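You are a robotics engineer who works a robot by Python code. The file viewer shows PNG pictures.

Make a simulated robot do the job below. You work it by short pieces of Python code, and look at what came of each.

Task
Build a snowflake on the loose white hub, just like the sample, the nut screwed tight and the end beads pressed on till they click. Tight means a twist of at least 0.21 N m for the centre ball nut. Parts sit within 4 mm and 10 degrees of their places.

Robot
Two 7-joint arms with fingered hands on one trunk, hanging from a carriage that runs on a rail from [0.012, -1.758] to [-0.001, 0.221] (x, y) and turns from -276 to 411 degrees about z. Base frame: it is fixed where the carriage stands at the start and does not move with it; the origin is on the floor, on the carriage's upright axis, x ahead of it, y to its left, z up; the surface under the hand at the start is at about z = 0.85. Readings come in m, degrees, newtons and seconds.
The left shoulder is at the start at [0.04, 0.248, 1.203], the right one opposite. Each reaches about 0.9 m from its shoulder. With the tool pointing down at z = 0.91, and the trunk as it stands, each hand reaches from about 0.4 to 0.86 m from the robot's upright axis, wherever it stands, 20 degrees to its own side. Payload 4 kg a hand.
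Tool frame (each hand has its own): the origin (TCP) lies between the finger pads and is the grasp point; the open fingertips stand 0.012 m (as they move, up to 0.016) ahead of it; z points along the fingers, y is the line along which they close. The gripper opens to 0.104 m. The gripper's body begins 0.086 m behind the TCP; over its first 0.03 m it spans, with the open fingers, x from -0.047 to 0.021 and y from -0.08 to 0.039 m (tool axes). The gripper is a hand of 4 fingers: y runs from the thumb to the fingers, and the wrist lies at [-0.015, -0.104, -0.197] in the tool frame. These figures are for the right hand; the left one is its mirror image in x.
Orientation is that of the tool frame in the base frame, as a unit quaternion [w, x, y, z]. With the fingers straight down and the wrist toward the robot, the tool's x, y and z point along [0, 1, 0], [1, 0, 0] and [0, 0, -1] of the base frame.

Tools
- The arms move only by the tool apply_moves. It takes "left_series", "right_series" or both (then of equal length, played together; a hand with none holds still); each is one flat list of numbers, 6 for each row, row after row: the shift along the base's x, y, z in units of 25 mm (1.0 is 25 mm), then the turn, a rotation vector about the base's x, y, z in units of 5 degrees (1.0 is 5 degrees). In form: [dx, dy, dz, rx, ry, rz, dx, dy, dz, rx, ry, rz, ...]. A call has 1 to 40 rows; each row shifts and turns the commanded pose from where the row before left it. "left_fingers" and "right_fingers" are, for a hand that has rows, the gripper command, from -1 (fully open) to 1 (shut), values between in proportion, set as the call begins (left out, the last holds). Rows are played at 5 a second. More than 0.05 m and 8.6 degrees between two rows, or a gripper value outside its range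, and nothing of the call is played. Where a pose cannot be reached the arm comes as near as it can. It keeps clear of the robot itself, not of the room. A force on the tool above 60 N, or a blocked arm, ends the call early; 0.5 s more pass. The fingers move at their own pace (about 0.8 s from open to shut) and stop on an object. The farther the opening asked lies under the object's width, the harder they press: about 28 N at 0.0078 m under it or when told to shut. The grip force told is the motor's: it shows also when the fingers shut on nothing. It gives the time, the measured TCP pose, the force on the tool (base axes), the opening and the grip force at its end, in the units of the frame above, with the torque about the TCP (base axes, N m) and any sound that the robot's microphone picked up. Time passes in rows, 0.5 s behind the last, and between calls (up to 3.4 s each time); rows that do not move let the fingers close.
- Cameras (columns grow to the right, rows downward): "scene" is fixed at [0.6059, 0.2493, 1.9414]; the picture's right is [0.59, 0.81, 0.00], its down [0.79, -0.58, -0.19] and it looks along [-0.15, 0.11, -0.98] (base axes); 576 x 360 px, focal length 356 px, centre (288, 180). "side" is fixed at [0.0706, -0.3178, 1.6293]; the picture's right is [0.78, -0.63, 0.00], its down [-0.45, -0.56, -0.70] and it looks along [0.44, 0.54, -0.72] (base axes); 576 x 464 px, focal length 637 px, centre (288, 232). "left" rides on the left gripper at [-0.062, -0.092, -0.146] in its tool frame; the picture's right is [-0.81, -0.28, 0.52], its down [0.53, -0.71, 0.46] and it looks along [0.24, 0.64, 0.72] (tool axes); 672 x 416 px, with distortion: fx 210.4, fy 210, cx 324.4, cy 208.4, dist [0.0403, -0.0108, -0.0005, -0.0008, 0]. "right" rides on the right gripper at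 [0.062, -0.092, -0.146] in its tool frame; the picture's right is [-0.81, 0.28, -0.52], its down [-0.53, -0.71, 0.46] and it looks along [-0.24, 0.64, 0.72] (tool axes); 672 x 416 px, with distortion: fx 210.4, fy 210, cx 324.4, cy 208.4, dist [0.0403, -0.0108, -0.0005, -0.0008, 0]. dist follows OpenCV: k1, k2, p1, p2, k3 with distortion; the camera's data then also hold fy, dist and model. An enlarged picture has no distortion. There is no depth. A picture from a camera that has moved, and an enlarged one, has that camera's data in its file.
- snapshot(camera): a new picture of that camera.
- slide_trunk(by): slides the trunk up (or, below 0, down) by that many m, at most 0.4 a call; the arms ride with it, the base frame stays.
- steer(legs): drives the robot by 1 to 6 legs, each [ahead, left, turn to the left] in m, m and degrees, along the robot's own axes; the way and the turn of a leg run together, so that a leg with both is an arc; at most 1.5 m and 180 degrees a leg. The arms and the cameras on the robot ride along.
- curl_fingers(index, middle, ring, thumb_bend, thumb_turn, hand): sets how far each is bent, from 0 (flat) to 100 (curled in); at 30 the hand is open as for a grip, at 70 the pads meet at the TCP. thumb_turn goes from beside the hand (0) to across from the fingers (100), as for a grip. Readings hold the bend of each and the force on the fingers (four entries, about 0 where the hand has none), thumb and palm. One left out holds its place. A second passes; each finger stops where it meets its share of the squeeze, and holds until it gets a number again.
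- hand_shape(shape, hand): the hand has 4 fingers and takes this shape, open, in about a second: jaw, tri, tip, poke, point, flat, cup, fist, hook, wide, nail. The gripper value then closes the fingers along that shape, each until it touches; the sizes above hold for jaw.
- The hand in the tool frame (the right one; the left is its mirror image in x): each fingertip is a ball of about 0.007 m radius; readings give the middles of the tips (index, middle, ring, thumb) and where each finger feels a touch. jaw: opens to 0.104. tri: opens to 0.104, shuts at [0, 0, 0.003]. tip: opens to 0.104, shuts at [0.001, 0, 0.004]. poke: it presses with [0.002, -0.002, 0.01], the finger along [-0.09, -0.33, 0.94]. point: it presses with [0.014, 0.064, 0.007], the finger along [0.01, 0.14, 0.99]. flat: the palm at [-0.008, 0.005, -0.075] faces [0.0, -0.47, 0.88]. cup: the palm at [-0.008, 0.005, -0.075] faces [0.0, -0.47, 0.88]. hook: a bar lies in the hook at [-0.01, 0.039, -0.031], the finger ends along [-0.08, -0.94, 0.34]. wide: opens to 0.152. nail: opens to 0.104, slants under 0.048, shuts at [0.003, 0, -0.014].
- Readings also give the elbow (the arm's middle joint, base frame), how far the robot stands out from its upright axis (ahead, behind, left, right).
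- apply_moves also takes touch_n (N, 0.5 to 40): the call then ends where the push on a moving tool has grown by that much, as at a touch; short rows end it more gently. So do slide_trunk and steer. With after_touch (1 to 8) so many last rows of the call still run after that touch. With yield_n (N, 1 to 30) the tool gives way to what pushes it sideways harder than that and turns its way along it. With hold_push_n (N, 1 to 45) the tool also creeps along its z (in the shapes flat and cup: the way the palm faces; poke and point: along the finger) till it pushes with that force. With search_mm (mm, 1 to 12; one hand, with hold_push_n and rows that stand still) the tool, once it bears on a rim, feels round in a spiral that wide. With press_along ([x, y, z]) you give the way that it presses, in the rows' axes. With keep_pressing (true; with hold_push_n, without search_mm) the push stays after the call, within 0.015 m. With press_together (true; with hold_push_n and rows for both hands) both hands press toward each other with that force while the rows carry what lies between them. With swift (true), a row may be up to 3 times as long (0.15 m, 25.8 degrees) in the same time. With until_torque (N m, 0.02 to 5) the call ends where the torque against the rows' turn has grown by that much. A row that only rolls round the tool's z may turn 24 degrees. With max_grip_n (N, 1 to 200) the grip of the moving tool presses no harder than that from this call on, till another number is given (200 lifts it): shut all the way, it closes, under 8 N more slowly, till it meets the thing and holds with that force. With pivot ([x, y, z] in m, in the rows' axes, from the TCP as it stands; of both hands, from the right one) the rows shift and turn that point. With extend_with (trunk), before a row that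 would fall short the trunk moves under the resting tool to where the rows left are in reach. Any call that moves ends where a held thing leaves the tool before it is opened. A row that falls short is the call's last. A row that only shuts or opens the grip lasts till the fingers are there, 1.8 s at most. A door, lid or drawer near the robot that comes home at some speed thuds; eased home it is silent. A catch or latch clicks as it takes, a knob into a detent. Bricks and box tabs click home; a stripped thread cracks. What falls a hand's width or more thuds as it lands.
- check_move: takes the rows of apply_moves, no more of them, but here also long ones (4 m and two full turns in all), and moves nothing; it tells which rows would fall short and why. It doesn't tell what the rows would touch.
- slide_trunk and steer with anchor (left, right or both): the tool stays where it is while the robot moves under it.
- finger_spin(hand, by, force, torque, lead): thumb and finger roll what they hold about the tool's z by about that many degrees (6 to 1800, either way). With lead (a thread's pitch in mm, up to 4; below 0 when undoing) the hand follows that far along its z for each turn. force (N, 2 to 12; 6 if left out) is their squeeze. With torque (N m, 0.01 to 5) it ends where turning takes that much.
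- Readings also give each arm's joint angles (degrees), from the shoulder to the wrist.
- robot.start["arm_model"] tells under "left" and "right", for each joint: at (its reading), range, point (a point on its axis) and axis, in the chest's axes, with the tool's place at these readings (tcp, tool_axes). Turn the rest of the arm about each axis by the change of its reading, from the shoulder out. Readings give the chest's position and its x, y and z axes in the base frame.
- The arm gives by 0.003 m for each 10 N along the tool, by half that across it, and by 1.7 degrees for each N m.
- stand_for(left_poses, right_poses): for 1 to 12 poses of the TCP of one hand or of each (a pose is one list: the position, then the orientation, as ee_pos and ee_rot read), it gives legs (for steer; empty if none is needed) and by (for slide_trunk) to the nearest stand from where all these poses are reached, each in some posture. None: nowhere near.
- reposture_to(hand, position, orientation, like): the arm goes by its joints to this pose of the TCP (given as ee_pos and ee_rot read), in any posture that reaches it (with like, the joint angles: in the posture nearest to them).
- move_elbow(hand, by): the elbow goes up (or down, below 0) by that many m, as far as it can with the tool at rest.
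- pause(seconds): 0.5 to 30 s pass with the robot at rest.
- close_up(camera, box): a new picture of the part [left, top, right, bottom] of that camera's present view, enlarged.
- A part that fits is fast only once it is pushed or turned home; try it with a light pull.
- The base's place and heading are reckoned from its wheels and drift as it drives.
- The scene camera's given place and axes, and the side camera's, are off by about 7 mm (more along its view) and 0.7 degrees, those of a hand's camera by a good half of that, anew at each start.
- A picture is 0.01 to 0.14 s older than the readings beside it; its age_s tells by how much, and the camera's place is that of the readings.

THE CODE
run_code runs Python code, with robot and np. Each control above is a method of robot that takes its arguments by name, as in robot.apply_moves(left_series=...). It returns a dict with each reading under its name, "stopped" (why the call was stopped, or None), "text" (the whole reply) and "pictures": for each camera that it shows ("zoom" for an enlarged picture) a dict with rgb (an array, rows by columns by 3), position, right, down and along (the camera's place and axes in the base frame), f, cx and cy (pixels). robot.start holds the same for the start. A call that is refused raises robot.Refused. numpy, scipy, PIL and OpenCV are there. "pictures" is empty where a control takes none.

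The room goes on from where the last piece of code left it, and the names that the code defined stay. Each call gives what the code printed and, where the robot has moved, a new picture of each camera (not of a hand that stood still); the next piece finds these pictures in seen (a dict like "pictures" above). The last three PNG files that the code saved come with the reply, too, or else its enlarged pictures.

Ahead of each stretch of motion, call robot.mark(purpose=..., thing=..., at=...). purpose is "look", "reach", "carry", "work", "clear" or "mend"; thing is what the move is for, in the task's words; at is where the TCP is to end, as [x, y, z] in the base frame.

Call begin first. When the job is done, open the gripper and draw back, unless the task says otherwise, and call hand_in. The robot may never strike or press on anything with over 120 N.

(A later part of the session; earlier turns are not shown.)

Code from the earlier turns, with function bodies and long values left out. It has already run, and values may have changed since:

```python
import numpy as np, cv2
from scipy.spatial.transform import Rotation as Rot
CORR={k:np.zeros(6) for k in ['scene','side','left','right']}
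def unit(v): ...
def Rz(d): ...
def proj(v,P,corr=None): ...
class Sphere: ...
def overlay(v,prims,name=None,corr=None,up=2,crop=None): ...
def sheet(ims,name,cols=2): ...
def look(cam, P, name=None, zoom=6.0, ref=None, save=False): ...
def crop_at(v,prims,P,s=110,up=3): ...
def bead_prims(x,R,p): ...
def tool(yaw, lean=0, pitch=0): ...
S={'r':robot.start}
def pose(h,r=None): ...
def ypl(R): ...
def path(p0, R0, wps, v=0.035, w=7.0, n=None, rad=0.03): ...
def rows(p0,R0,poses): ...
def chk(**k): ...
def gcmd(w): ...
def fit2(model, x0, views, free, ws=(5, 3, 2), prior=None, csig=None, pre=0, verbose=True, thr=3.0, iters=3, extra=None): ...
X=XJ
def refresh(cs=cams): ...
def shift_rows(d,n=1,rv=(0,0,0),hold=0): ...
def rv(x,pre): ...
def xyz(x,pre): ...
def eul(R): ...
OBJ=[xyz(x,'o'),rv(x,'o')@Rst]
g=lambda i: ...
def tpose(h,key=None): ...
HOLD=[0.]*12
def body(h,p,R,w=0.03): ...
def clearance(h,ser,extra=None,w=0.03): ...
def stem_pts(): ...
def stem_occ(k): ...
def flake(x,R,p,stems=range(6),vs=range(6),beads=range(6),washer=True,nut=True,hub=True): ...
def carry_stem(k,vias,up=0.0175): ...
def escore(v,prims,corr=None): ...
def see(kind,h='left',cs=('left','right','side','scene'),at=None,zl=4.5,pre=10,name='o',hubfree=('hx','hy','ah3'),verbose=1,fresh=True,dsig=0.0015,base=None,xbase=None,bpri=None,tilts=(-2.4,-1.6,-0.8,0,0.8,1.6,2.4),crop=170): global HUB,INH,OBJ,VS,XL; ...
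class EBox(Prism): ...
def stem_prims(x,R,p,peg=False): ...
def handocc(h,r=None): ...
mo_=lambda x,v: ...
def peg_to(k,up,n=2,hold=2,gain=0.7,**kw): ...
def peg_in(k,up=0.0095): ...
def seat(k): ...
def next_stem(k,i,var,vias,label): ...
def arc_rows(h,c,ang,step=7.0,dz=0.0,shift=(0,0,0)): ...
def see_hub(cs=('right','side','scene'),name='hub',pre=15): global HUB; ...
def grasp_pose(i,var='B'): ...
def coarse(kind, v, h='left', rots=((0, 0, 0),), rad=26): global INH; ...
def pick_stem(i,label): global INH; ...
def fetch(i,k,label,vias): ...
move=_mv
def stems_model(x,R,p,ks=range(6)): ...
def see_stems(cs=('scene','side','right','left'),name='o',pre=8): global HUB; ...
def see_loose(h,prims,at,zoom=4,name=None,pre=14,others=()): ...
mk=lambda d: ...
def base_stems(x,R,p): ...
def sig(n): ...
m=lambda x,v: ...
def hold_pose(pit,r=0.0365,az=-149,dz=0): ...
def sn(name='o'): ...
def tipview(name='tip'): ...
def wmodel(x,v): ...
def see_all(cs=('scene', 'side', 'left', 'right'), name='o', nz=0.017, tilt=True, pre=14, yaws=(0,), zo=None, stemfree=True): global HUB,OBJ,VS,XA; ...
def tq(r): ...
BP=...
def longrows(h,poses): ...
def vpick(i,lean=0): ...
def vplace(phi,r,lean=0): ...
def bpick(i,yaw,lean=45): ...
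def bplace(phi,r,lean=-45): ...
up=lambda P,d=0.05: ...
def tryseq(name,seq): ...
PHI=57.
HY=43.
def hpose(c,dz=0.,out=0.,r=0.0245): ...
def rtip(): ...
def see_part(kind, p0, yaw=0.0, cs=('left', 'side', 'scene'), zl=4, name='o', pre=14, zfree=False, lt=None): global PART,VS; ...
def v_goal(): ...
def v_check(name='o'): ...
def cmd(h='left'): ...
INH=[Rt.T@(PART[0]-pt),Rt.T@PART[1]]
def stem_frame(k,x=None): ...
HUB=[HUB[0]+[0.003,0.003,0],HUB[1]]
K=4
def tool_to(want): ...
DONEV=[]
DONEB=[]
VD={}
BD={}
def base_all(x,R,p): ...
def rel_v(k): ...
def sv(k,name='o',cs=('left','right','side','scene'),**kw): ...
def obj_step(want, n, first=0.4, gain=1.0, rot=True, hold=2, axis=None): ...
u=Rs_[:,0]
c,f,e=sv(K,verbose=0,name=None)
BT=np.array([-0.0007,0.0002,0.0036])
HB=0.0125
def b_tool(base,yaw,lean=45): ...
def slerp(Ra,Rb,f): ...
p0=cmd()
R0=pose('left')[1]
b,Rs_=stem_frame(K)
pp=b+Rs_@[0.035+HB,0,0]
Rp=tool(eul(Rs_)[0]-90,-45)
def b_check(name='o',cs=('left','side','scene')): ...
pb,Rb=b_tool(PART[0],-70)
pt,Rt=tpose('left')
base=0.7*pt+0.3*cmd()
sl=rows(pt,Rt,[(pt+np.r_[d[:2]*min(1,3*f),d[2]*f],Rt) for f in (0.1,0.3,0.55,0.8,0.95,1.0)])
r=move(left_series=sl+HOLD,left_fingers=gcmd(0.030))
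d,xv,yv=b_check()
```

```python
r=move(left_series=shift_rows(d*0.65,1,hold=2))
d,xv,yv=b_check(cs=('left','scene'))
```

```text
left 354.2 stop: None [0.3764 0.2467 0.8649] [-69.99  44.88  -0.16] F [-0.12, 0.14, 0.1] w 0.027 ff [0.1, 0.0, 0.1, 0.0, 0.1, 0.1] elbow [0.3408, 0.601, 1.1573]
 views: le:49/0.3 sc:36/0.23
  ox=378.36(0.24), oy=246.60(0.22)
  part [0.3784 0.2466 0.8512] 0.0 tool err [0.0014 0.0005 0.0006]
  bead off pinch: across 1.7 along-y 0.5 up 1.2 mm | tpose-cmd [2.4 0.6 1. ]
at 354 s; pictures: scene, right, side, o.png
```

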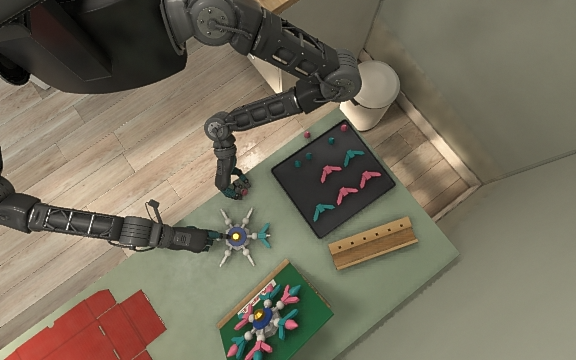

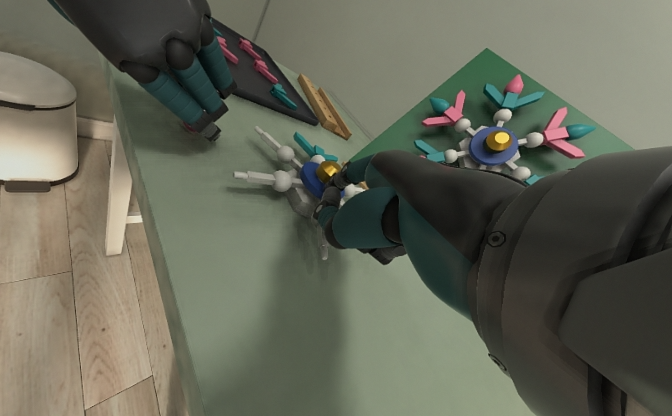

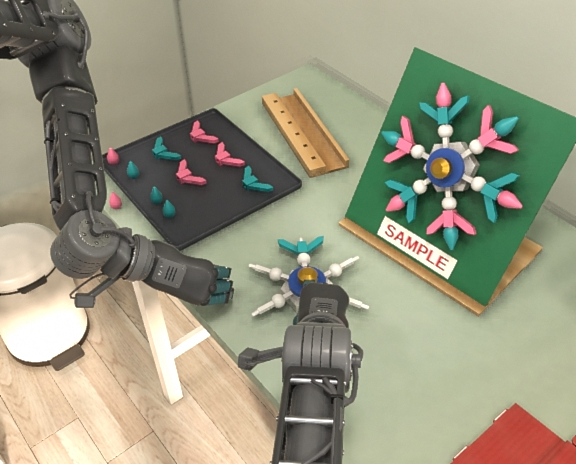

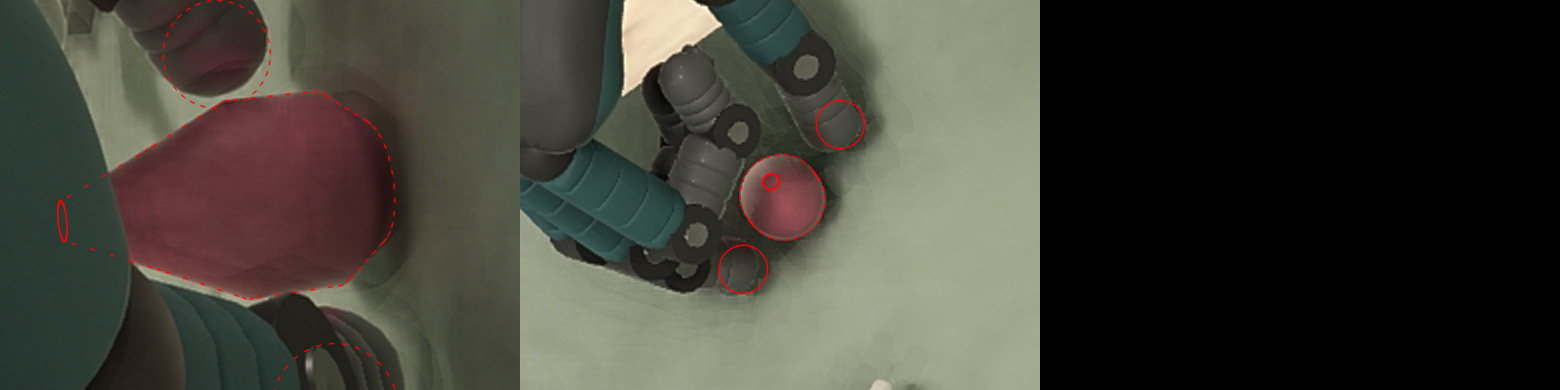

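```python
SC0=[v for v in VS if v['cam']=='scene'][0]; FT0=[list(t) for t in S['r']['left_fingertips']]; PT0=tpose('left')
r=move(left_series=[0.]*18,left_fingers=1,max_grip_n=7)
print(r['left_fingertips'][0],r['left_fingertips'][3],r.get('left_touch'))
def see_bead_held(name='o',h0=None,R0=None):
    # the pinched bead lies midway between the two tips, which fixes its depth in the hand camera
    global INH,OBJ
    refresh(['left']); CORR.pop('tleft',None); p,R=pose('left'); ft=np.array(S['r']['left_fingertips']); ym=(ft[0,1]+ft[3,1])/2+0.0004
    Rb_=R0 if R0 is not None else INH[1]; c0=h0 if h0 is not None else INH[0]+INH[1]@[0,0,HB]
    v=look('left',p+R@c0,zoom=4.5); v['wmul']=1.4; occ=handocc('left')
    x=dict(X); x.update(qx=c0[0],qy=ym,qz=c0[2],ao1=0.,ao2=0.,ao3=0.)
    def m(x,v):
        Ro=R@Rb_@rv(x,'o'); return bead_prims(x,Ro,p+R@xyz(x,'q')-Ro@[0,0,HB])+occ
    x,_=fit2(m,x,[v],['qx','qy','qz','ao1','ao2'],ws=(12,8,5,3,2),prior={'qy':(ym,0.0002),'ao1':(0,3.),'ao2':(0,3.)},verbose=1)
    Ro=Rb_@rv(x,'o'); INH=[xyz(x,'q')-Ro@[0,0,HB],Ro]; OBJ=[p+R@INH[0],R@Ro]
    e=xyz(x,'q')-BT; print('  held bead: across %.1f axial %.1f y %.1f mm; axis in tool'%((e[0]+e[2])*707,(e[0]-e[2])*707,e[1]*1000),Ro[:,2])
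    if name: overlay(v,m(x,v),name,up=1)
see_bead_held(h0=BT,R0=pose('left')[1].T)
```

```text
left 355.8 stop: None [0.3763 0.2468 0.8648] [-69.99  44.88  -0.16] F [-0.02, 0.17, 0.02] w 0.0173 ff [6.7, 0.0, 0.0, 0.1, 6.6, 0.0] elbow [0.3408, 0.601, 1.1573]
[-0.0004, 0.0164, 0.0035] [0.0001, -0.0153, 0.003] [[-0.0009, 0.0111, 0.0032], None, None, [0.0006, -0.0085, 0.0038]]
 views: le:34/0.25
  qx=-1.46(0.11), qy=0.98(0.18), qz=-0.70(0.29), ao1=0.82(0.52), ao2=0.23(1.79)
  held bead: across -3.6 axial 2.5 y 0.8 mm; axis in tool [ 0.7048  0.0168 -0.7092]
at 356 s; pictures: scene, right, left, side, o.png
```

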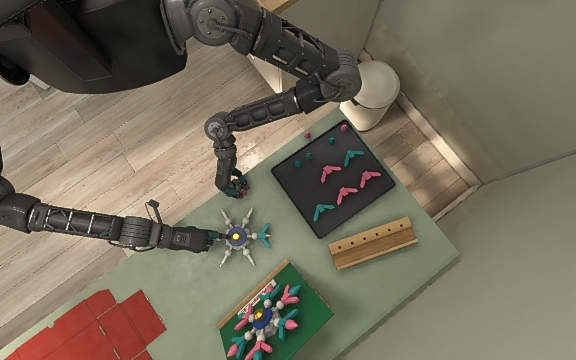

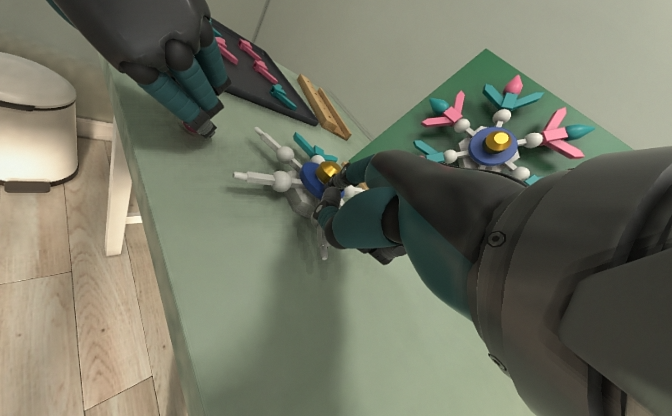

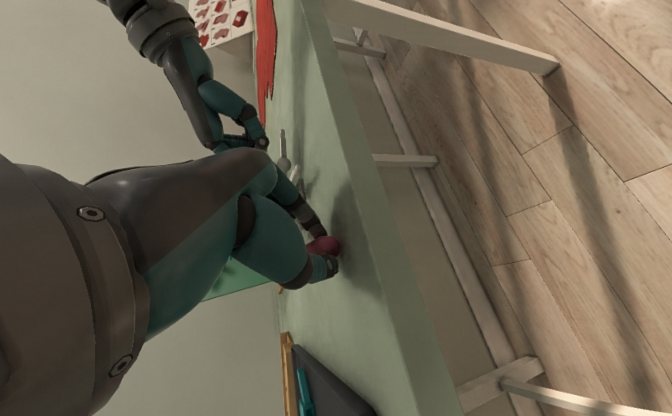

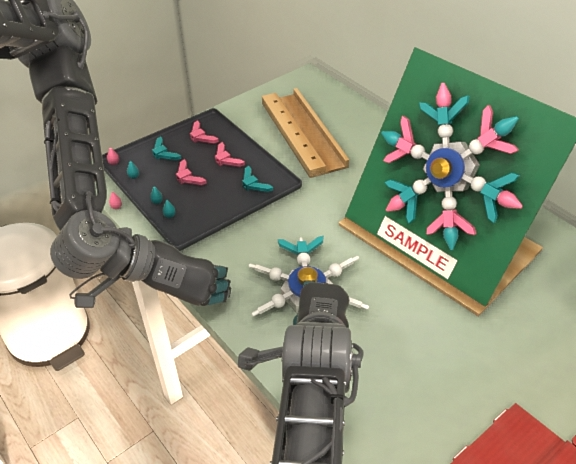

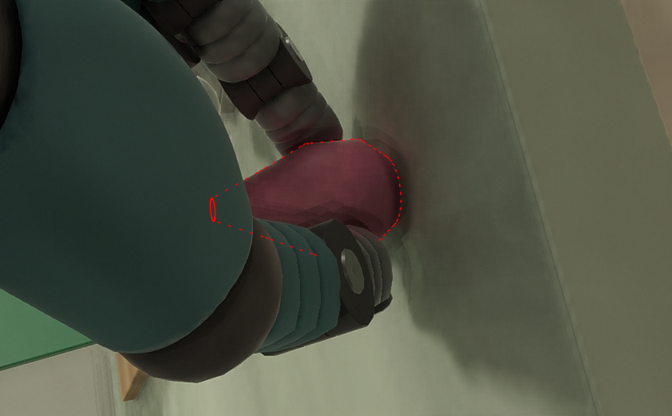

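```python
refresh(['scene','right'])
v=look('scene',PART[0]+[0,0,HB],zoom=6); v2=look('right',PART[0]+[0,0,HB],zoom=6)
def cropup(v,P,s=70,up=6):
    uv=proj(v,P); l,t=int(uv[0]-s),int(uv[1]-s); return cv2.resize(v['rgb'][t:t+2*s,l:l+2*s],None,fx=up,fy=up,interpolation=cv2.INTER_CUBIC)
sheet([cropup(v,PART[0]+[0,0,HB]),cropup(v2,PART[0]+[0,0,HB],s=105,up=4)],'o')
```

```text
at 356 s; pictures: o.png
```

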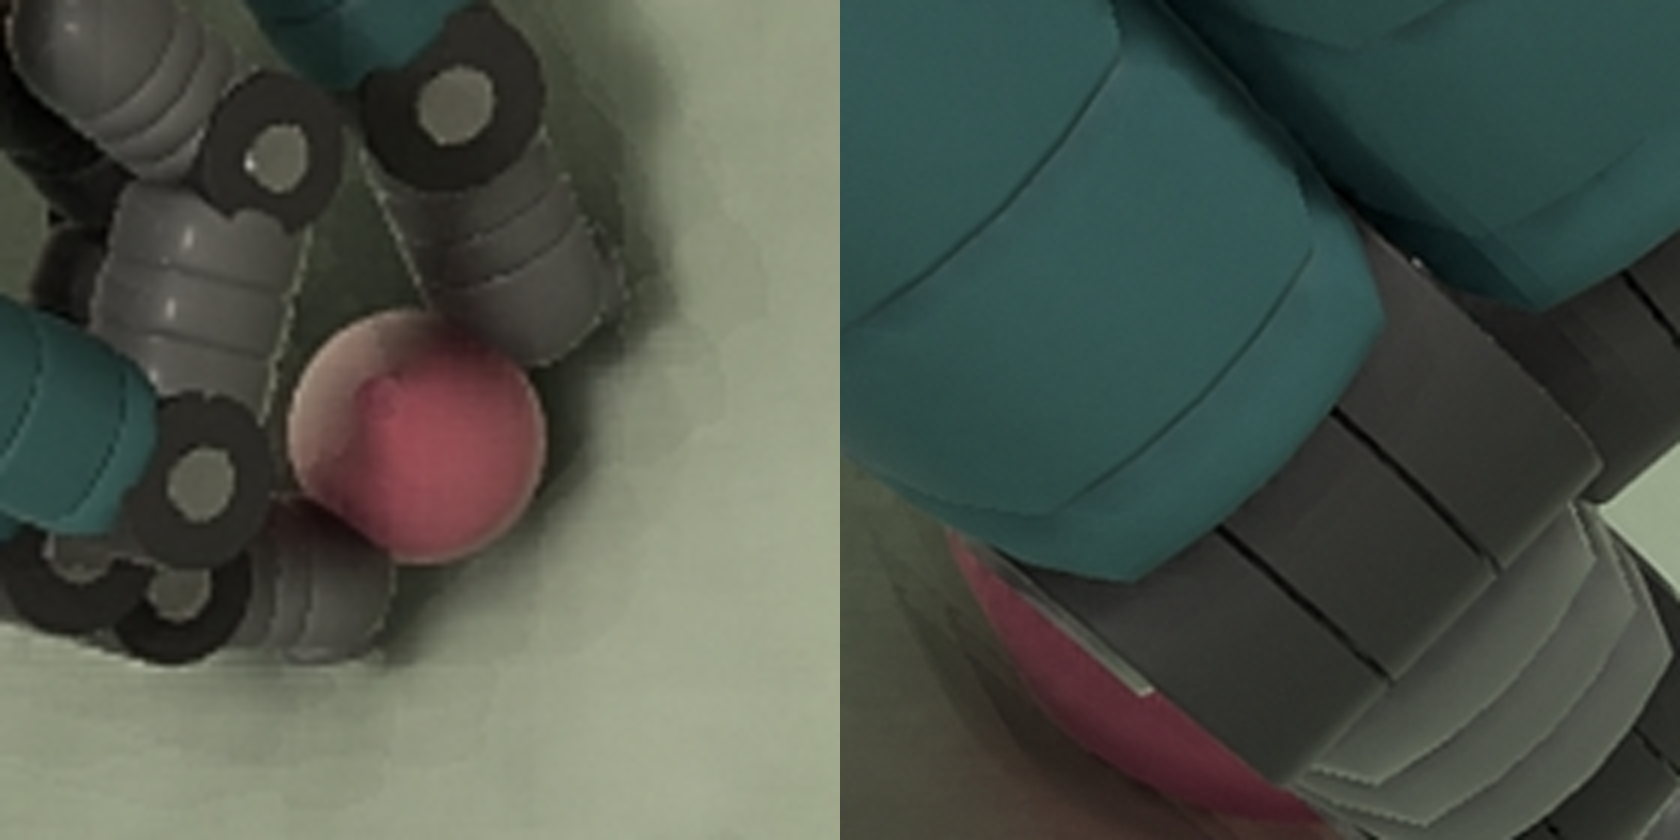

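```python
ray=unit(np.array([0.062,0.092,0.146])); INH[0]=INH[0]+ray*0.0035
def b_place(k,xb):
    b,Rs_=stem_frame(k); u=Rs_[:,0]; R=tool(eul(Rs_)[0]-90,-45); a=R@INH[1][:,2]
    ax=np.cross(a,u); G=Rot.from_rotvec(unit(ax)*np.arcsin(min(1,np.linalg.norm(ax)))).as_matrix(); R=G@R
    return b+u*xb-R@INH[0],R,u
def b_carry(k,xb=0.0525,via=None):
    pw,Rw,u=b_place(k,xb); p0=cmd(); R0=pose('left')[1]
    m_=via if via is not None else (p0+pw+u*0.03)/2
    sl=rows(p0,R0,path(p0,R0,[(p0+[0,0,0.04],slerp(R0,Rw,0.05)),(np.r_[m_[:2],0.93],slerp(R0,Rw,0.55)),(pw+u*0.03+[0,0,0.02],Rw),(pw+u*0.015,Rw),(pw,Rw)],v=0.03,w=8.0,rad=0.015))
    print(len(sl)//6,pw,ypl(Rw)); clearance('left',sl,w=0.022); chk(left_series=sl+shift_rows(-u*0.02,1)); return sl,pw,Rw
sl,pw,Rw=b_carry(K)
```

```text
16 [0.5442 0.2535 0.8746] [-32.38 -44.7   -0.02]
 easel clearance min 0.046 (row 15 of 16); hand body above table 0.011
 check: every row is in reach
left fingertips at the last pose, as now bent (base frame): [[0.546, 0.226, 0.873], [0.554, 0.277, 0.907], [0.561, 0.294, 0.902], [0.52, 0.244, 0.873]]
at 356 s; pictures: scene, side
```

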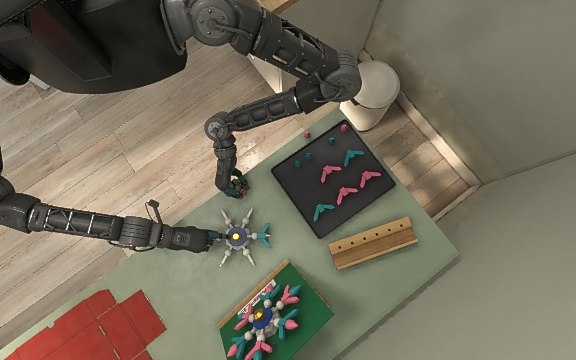

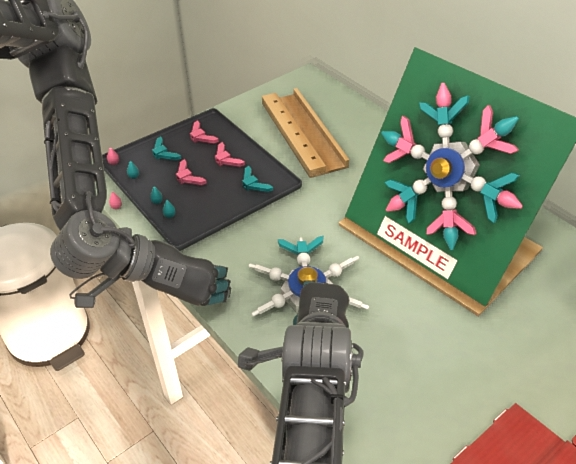

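```python
robot.mark(purpose='carry',thing='pink end bead',at=list(pw))
r=move(left_series=sl+HOLD)
print(r['left_joint angles'],r.get('left_touch'))
def rel_b(k):
    b,Rs_=stem_frame(k); c=Rs_.T@(OBJ[0]-b); a=Rs_.T@OBJ[1][:,2]
    print('  bead base',np.round(c*1000,1),'axis yaw %.1f up %.1f'%(np.degrees(np.arctan2(a[1],a[0])),np.degrees(np.arcsin(a[2]))),'| tpose-cmd',np.round((tpose('left')[0]-cmd())*1000,1)); return c,a
def sb(k,name='o',cs=('left','right','side','scene'),**kw):
    b,Rs_=stem_frame(k)
    see('bead','left',cs=cs,at=b+Rs_@[0.042,0,0],base=base_all,zl=3.2,crop=170,name=name,verbose=kw.pop('verbose',1),**kw); return rel_b(k)
c,a=sb(K)
```

```text
left 360.0 stop: None [0.5445 0.2544 0.8761] [-32.54 -44.8   -0.27] F [-0.37, -0.12, 0.01] w 0.0175 ff [6.4, 0.1, 0.1, 0.1, 6.5, 0.1] elbow [0.3323, 0.6391, 1.2093]
[29.9, 69.8, -68.3, 93.2, 147.8, -19.9, -36.1] [[-0.0011, 0.0105, 0.0042], None, None, [-0.001, -0.0093, 0.004]]
 views: le:738/0.42 ri:374/0.43 si:532/0.38 sc:986/0.24
  ox=535.79(0.15), oy=240.21(0.15), oz=874.90(0.11), ao1=-0.85(1.40), ao2=0.55(2.10), ao3=0.56(0.25), odep=-0.90(1.09), hx=480.25(0.13), hy=151.54(0.13), ah3=-0.20(0.02)
  search -0.4 mm 0.8 deg (score 4.78 vs mean 3.21); hub [0.4802 0.1515 0.8692] [175.84   0.     0.  ] in tool [-0.0105  0.      0.0126]
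  bead base [51.2  2.9  1.7] axis yaw 0.7 up -0.9 | tpose-cmd [0.3 0.4 1.9]
at 360 s; pictures: scene, left, side, o.png
```

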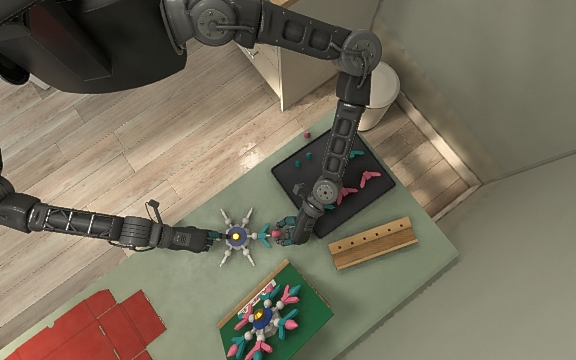

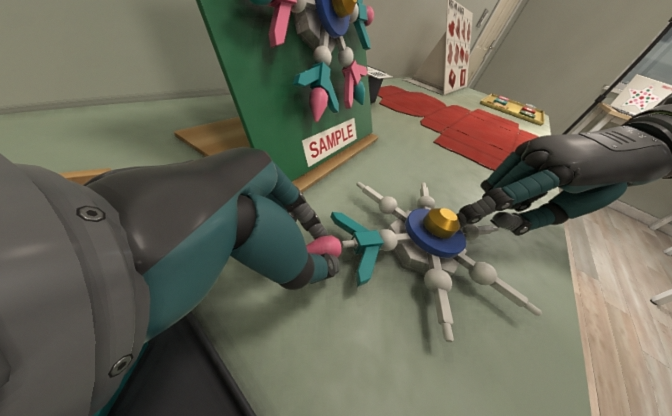

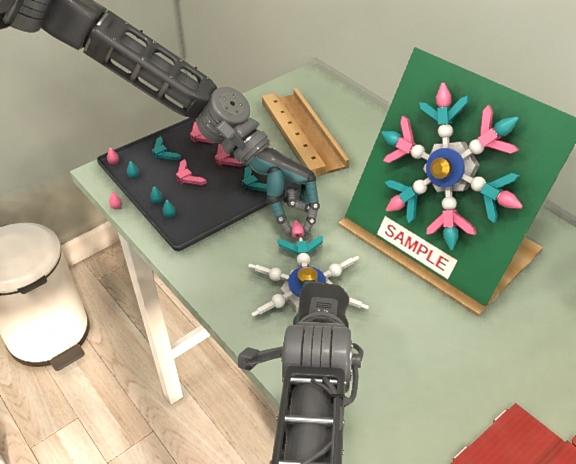

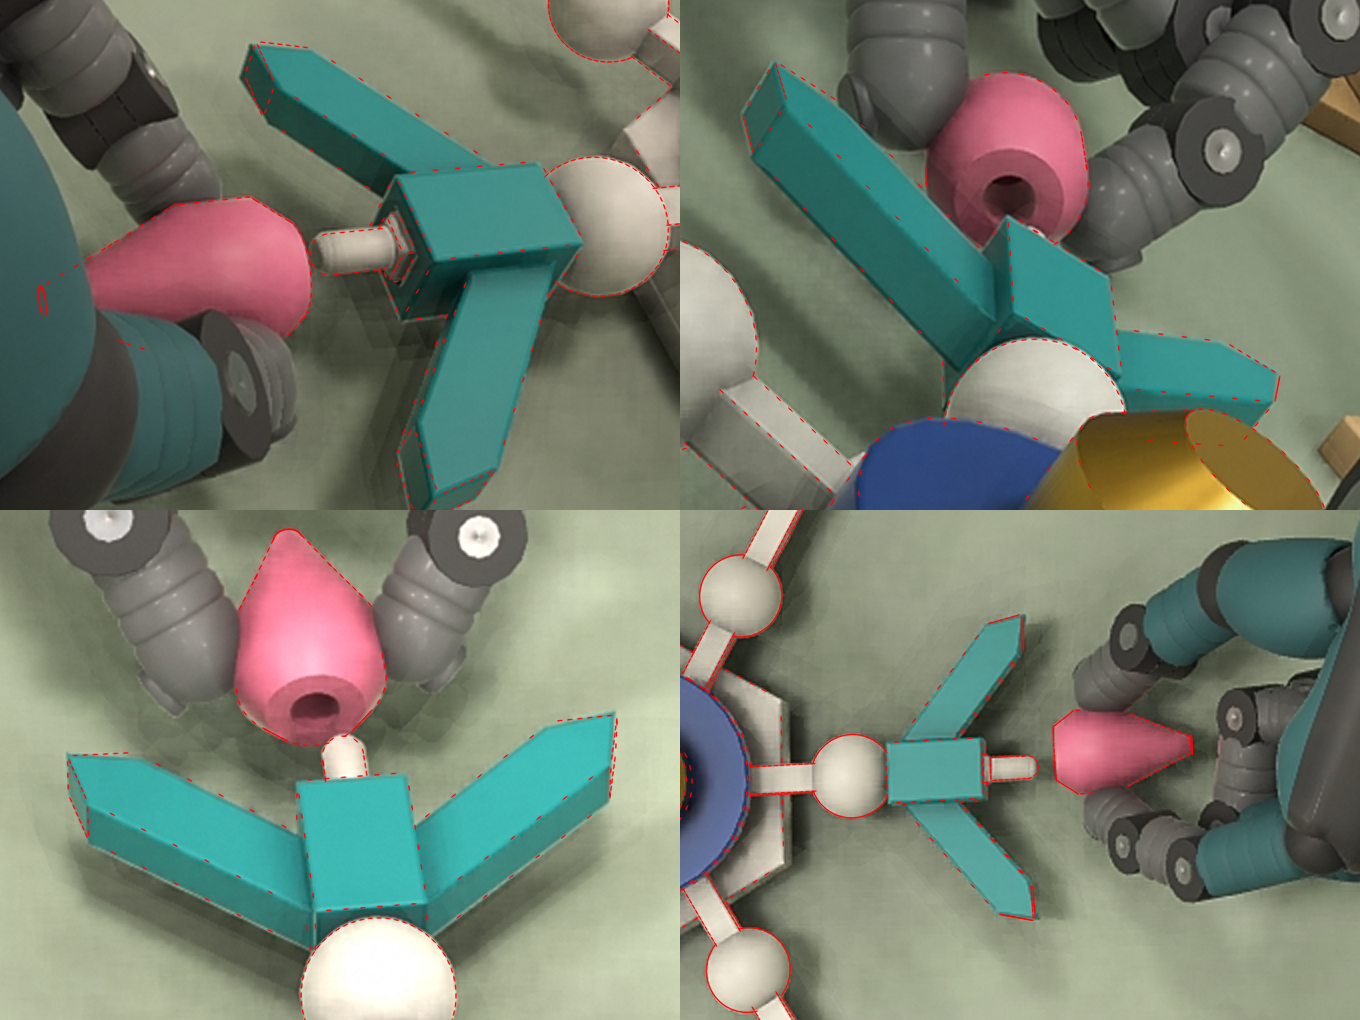

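```python
def b_step(k,xb,n,first=0.35,gain=0.8,rot=True,hold=2):
    b,Rs_=stem_frame(k); u=Rs_[:,0]; a=OBJ[1][:,2]; ax=np.cross(a,u)
    G=Rot.from_rotvec(ax).as_matrix()
    return obj_step([b+u*xb,G@OBJ[1]],n,first=first,gain=gain,rot=rot,hold=hold,axis=u)
r=move(left_series=b_step(K,0.0445,6,rot=False),touch_n=2.8)
c,a=sb(K,verbose=0)
```

```text
left 361.9 stop: None [0.5433 0.2472 0.8753] [-32.47 -44.83  -0.35] F [0.32, 0.18, -0.34] w 0.0175 ff [6.4, 0.0, 0.1, 0.0, 6.5, 0.0] elbow [0.332, 0.6399, 1.2038]
  search -1.8 mm 1.6 deg (score 4.65 vs mean 3.14); hub [0.4804 0.1515 0.8692] [175.8   0.    0. ] in tool [-0.0119  0.0001  0.0104]
  bead base [44.6 -0.2  0.6] axis yaw 0.7 up -0.8 | tpose-cmd [ 0.8 -0.4 -0.4]
at 362 s; pictures: scene, right, left, side, o.png
```

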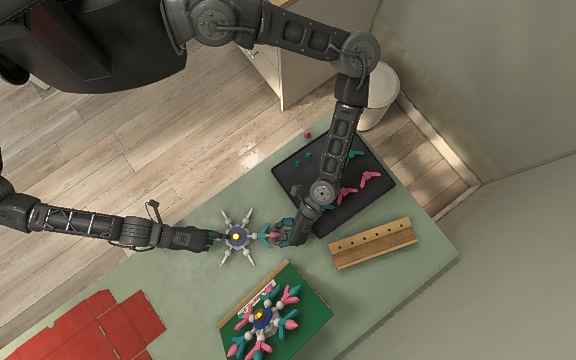

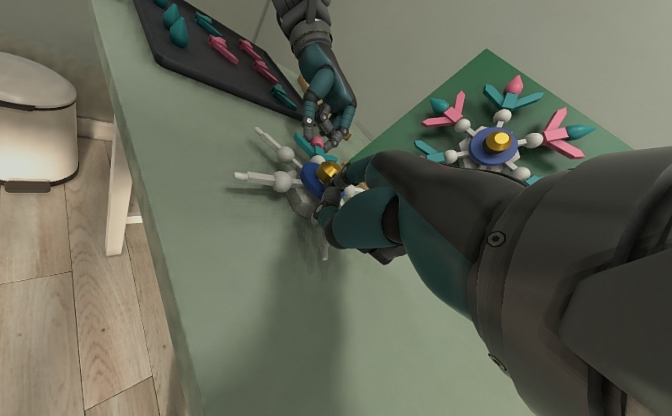

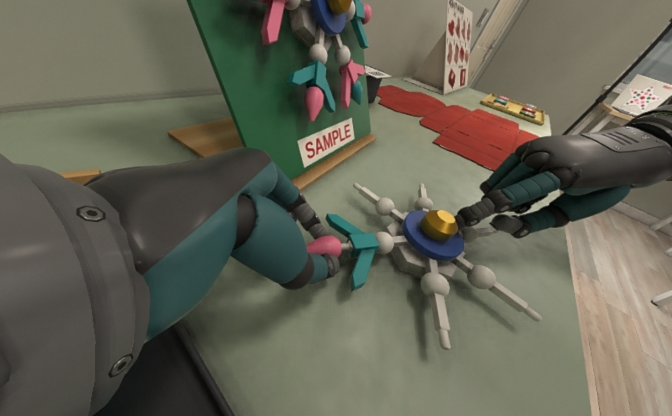

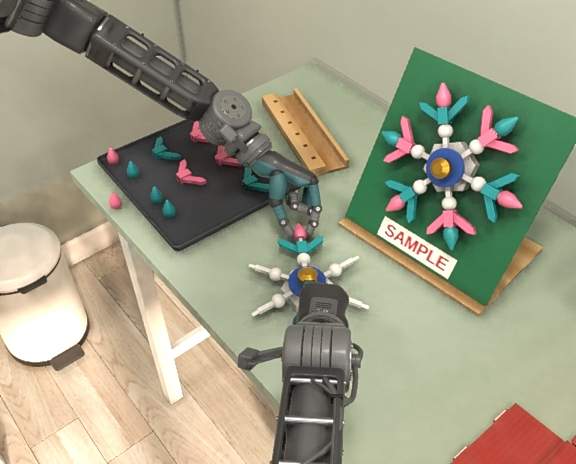

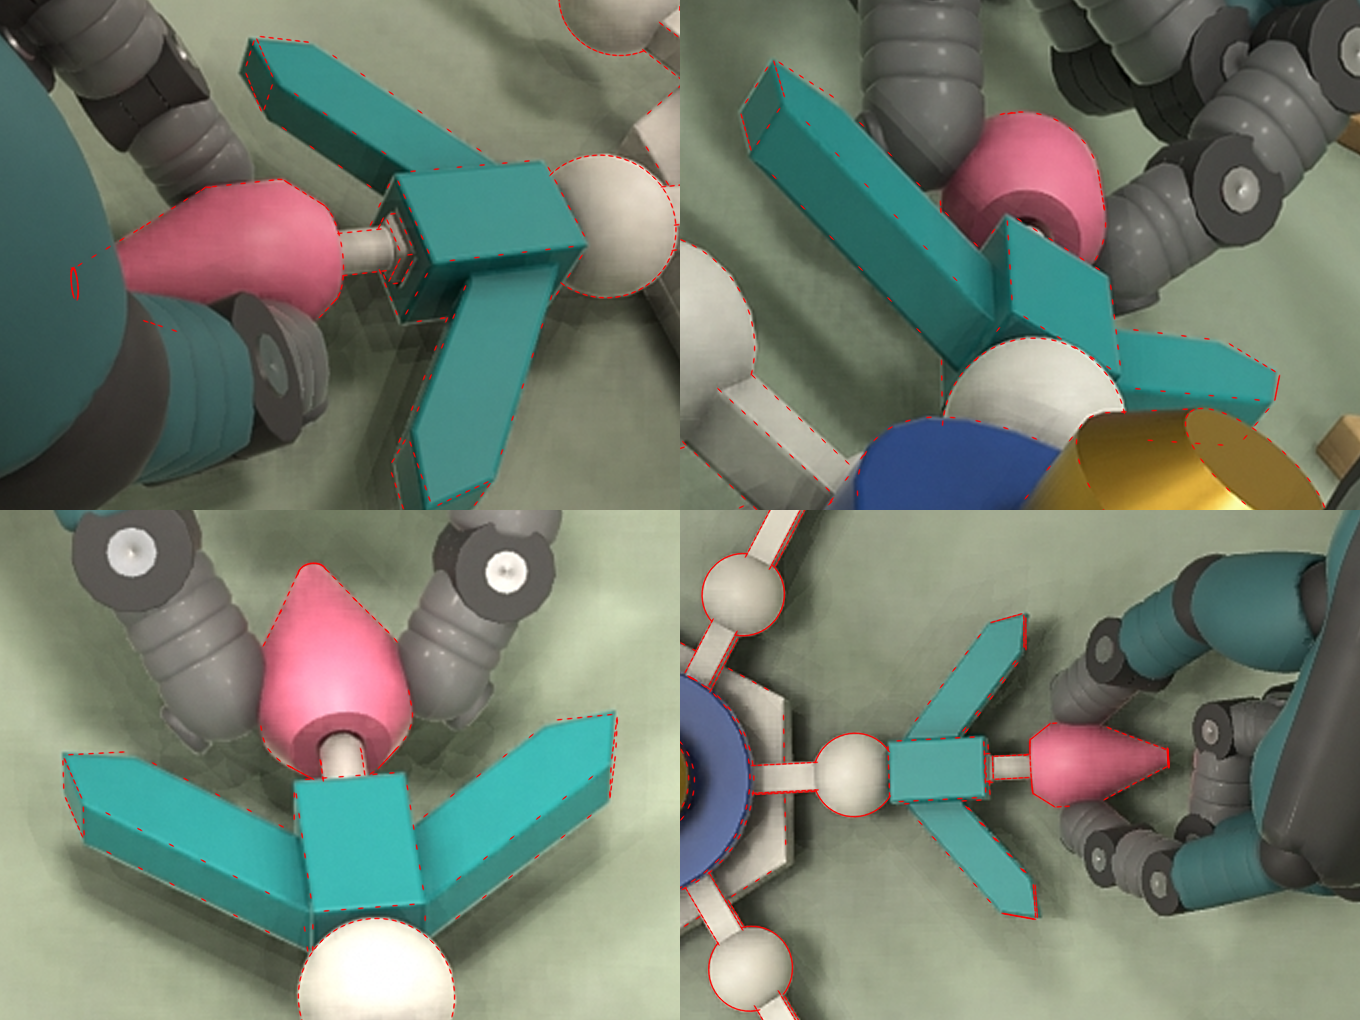

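```python
b,Rs_=stem_frame(K); u=Rs_[:,0]
robot.mark(purpose='work',thing='pink end bead',at=list(pose('left')[0]-u*0.0105))
r=move(left_series=shift_rows(-u*0.006+[0,0,-0.0004],3)+shift_rows(-u*0.006,5,hold=2),left_fingers=1,max_grip_n=13,touch_n=10,show=('left','right'))
print('axial force',np.array(r['left_force'])@u, r.get('left_touch'))
c,a=sb(K,verbose=0)
```

```text
left 364.4 stop: None [0.537  0.2386 0.8735] [-32.56 -44.71  -0.17] F [1.32, 1.87, 1.38] w 0.0168 ff [11.8, 0.0, 0.0, 0.0, 12.2, 0.0] elbow [0.337, 0.6402, 1.202]
right 364.4 stop: None [0.4345 0.0804 0.87  ] [ 43.32   0.27 -15.4 ] F [-0.44, -0.06, 16.17] w 0.0959 ff [16.4, 0.0, 0.0, 0.1, 0.0, 0.0] elbow [0.0745, -0.2602, 1.1253]
   | heard: snap
axial force 2.6673714824462014 [[-0.0011, 0.0101, 0.0035], None, None, [-0.0011, -0.0102, 0.0044]]
  search 2.0 mm 0.0 deg (score 4.71 vs mean 3.20); hub [0.4796 0.1506 0.8692] [175.82   0.     0.  ] in tool [-0.0111  0.0014  0.0123]
  bead base [35.2 -0.1  0.3] axis yaw 0.0 up -1.5 | tpose-cmd [0.8 2.3 1.7]
at 364 s; pictures: scene, left, side, o.png
```

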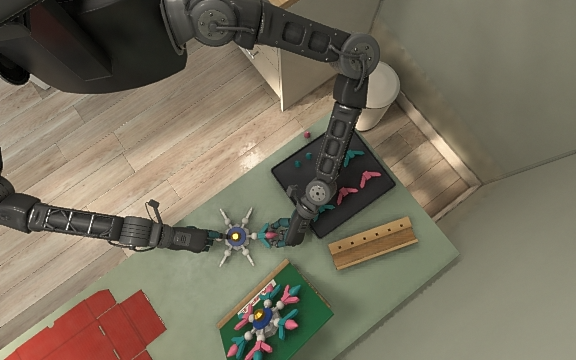

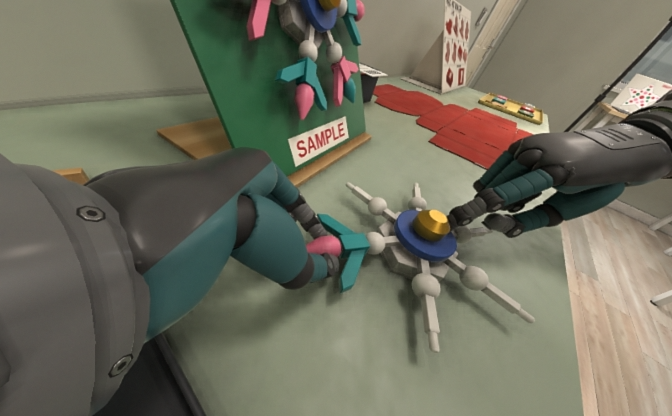

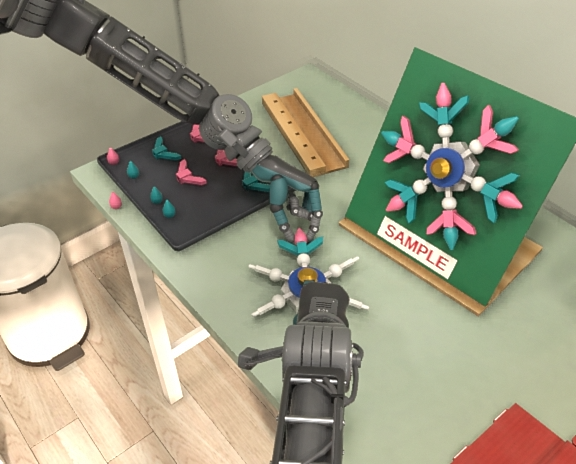

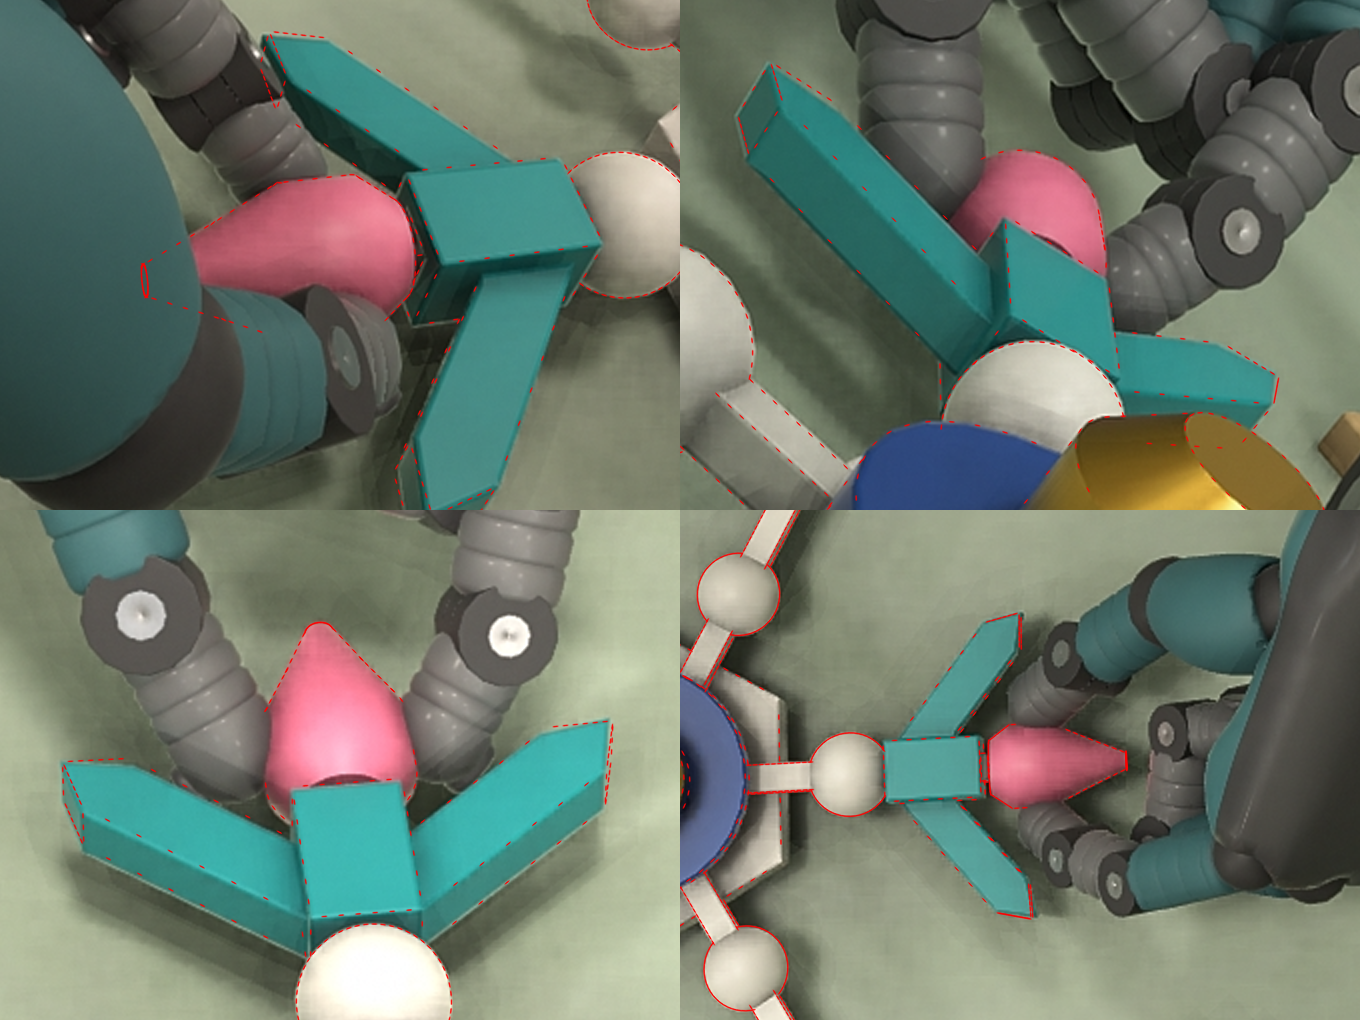

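```python
r=move(left_series=shift_rows(u*0.0046,3,hold=2),show=('left',))
print('axial force',np.array(r['left_mean force'])@u)
c,a=sb(K,verbose=0,name=None)
```

```text
left 365.9 stop: None [0.5394 0.2399 0.8729] [-32.54 -44.8   -0.27] F [-1.19, -1.09, 0.4] w 0.0173 ff [12.0, 0.1, 0.0, 0.1, 12.3, 0.1] elbow [0.3349, 0.6385, 1.2038]
axial force -1.562791393640199
  search -1.8 mm 2.4 deg (score 4.77 vs mean 3.34); hub [0.4804 0.1518 0.8692] [176.18   0.     0.  ] in tool [-0.0109 -0.0017  0.0108]
  bead base [35.2 -0.2  0.2] axis yaw -0.0 up -0.8 | tpose-cmd [ 0.6 -2.7  0.6]
at 366 s; pictures: scene, right, side, 1020_zoom.png, 1021_zoom.png, 1022_zoom.png
```

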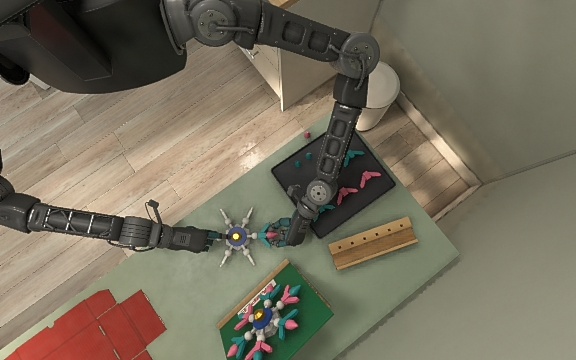

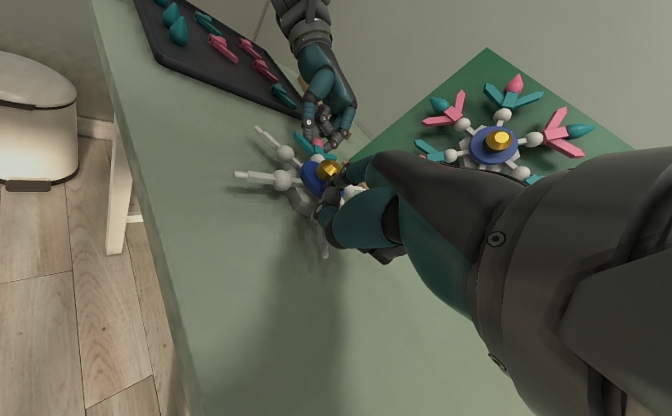

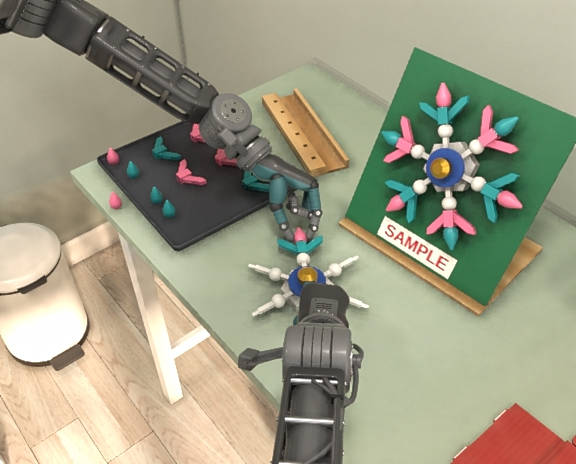

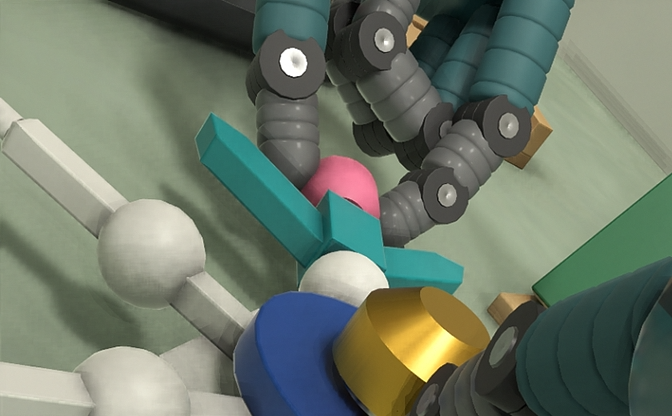

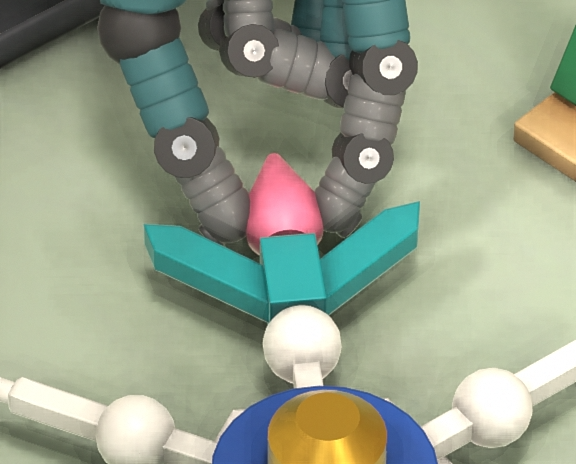

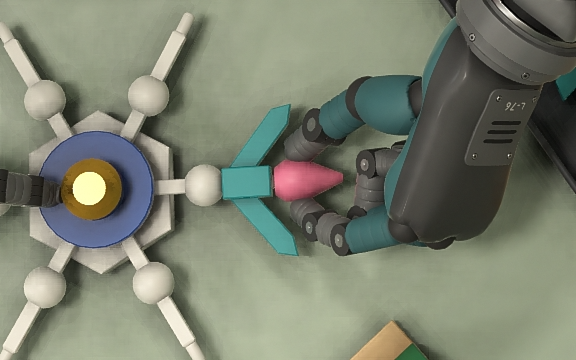

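```python
DONEB.append(K); BD[K]=c[0]
HC=np.array([0.4768,0.1485,0.8692])
def swing_rows(k,ang=None):
    b,Rs_=stem_frame(k); u=Rs_[:,0]; hy=eul(HUB[1])[0]
    if ang is None: ang=(PHI-1-(hy+60*(k-1))+180)%360-180
    p,R=tpose('left'); d=HC-HUB[0]; d[2]=0
    first=-u*0.005
    n=int(np.ceil(abs(ang)/7.5+1.5)); sp=np.minimum(np.minimum((np.arange(n)+1)/2.5,(n-np.arange(n))/2.5),1); s=np.cumsum(sp)/sp.sum()
    slack=u*0.0015
    ps=[(p+first*f,R) for f in (0.3,0.7,1.0)]+[(HUB[0]+Rz(ang*t)@(p-slack-HUB[0])+(first+slack)*(1-t)+d*t,Rz(ang*t)@R) for t in s]
    sl=rows(p,R,ps)
    sr=shift_rows([0,0,0.015],3)+shift_rows(Rz(HY+180)@[0.003,0,0]+[0,0,0.006],1); sr+=[0.]*(len(sl)-len(sr))
    end=ps[-1][0]; print('swing',round(ang,1),len(sl)//6)
    return dict(left_series=sl+HOLD,right_series=sr+HOLD),ang,end
k_,ang,end=swing_rows(K)
res=robot.check_move(**k_); print(res['text'][:330])
if res['text'].startswith('every row'):
    robot.mark(purpose='work',thing='hub',at=list(end))
    r=move(max_grip_n=10,**k_); print(r['left_joint angles'],r.get('left_touch'))
    HUB=[HC.copy(),Rz(ang)@HUB[1]]
```

```text
swing 59.8 13
every row is in reach
left fingertips at the last pose, as now bent (base frame): [[0.447, 0.249, 0.872], [0.408, 0.285, 0.909], [0.399, 0.299, 0.902], [0.421, 0.235, 0.872]]
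right fingertips at the last pose, as now bent (base frame): [[0.464, 0.129, 0.895], [0.421, 0.055, 0.935], [0.429, 0.042, 0.941], [0.433, 0.105, 0.914]]
left 369.7 stop: None [0.4321 0.2449 0.873 ] [ 27.39 -44.79   0.14] F [0.11, -0.03, 0.74] w 0.0153 ff [9.0, 0.0, 0.0, 0.0, 9.4, 0.0] elbow [0.2733, 0.6523, 1.1537]
right 369.7 stop: None [0.429  0.0762 0.8806] [ 43.3   -0.1  -12.79] F [-0.34, -0.06, 0.28] w 0.0961 ff [0.1, 0.1, 0.0, 0.1, 0.0, 0.1] elbow [0.0762, -0.2622, 1.1325]
[2.2, 62.8, -64.7, 127.5, 146.5, 68.1, -20.9] [[-0.0008, 0.0108, 0.0039], None, None, [-0.0002, -0.0089, 0.0041]]
at 370 s; pictures: scene, right, left, side
```

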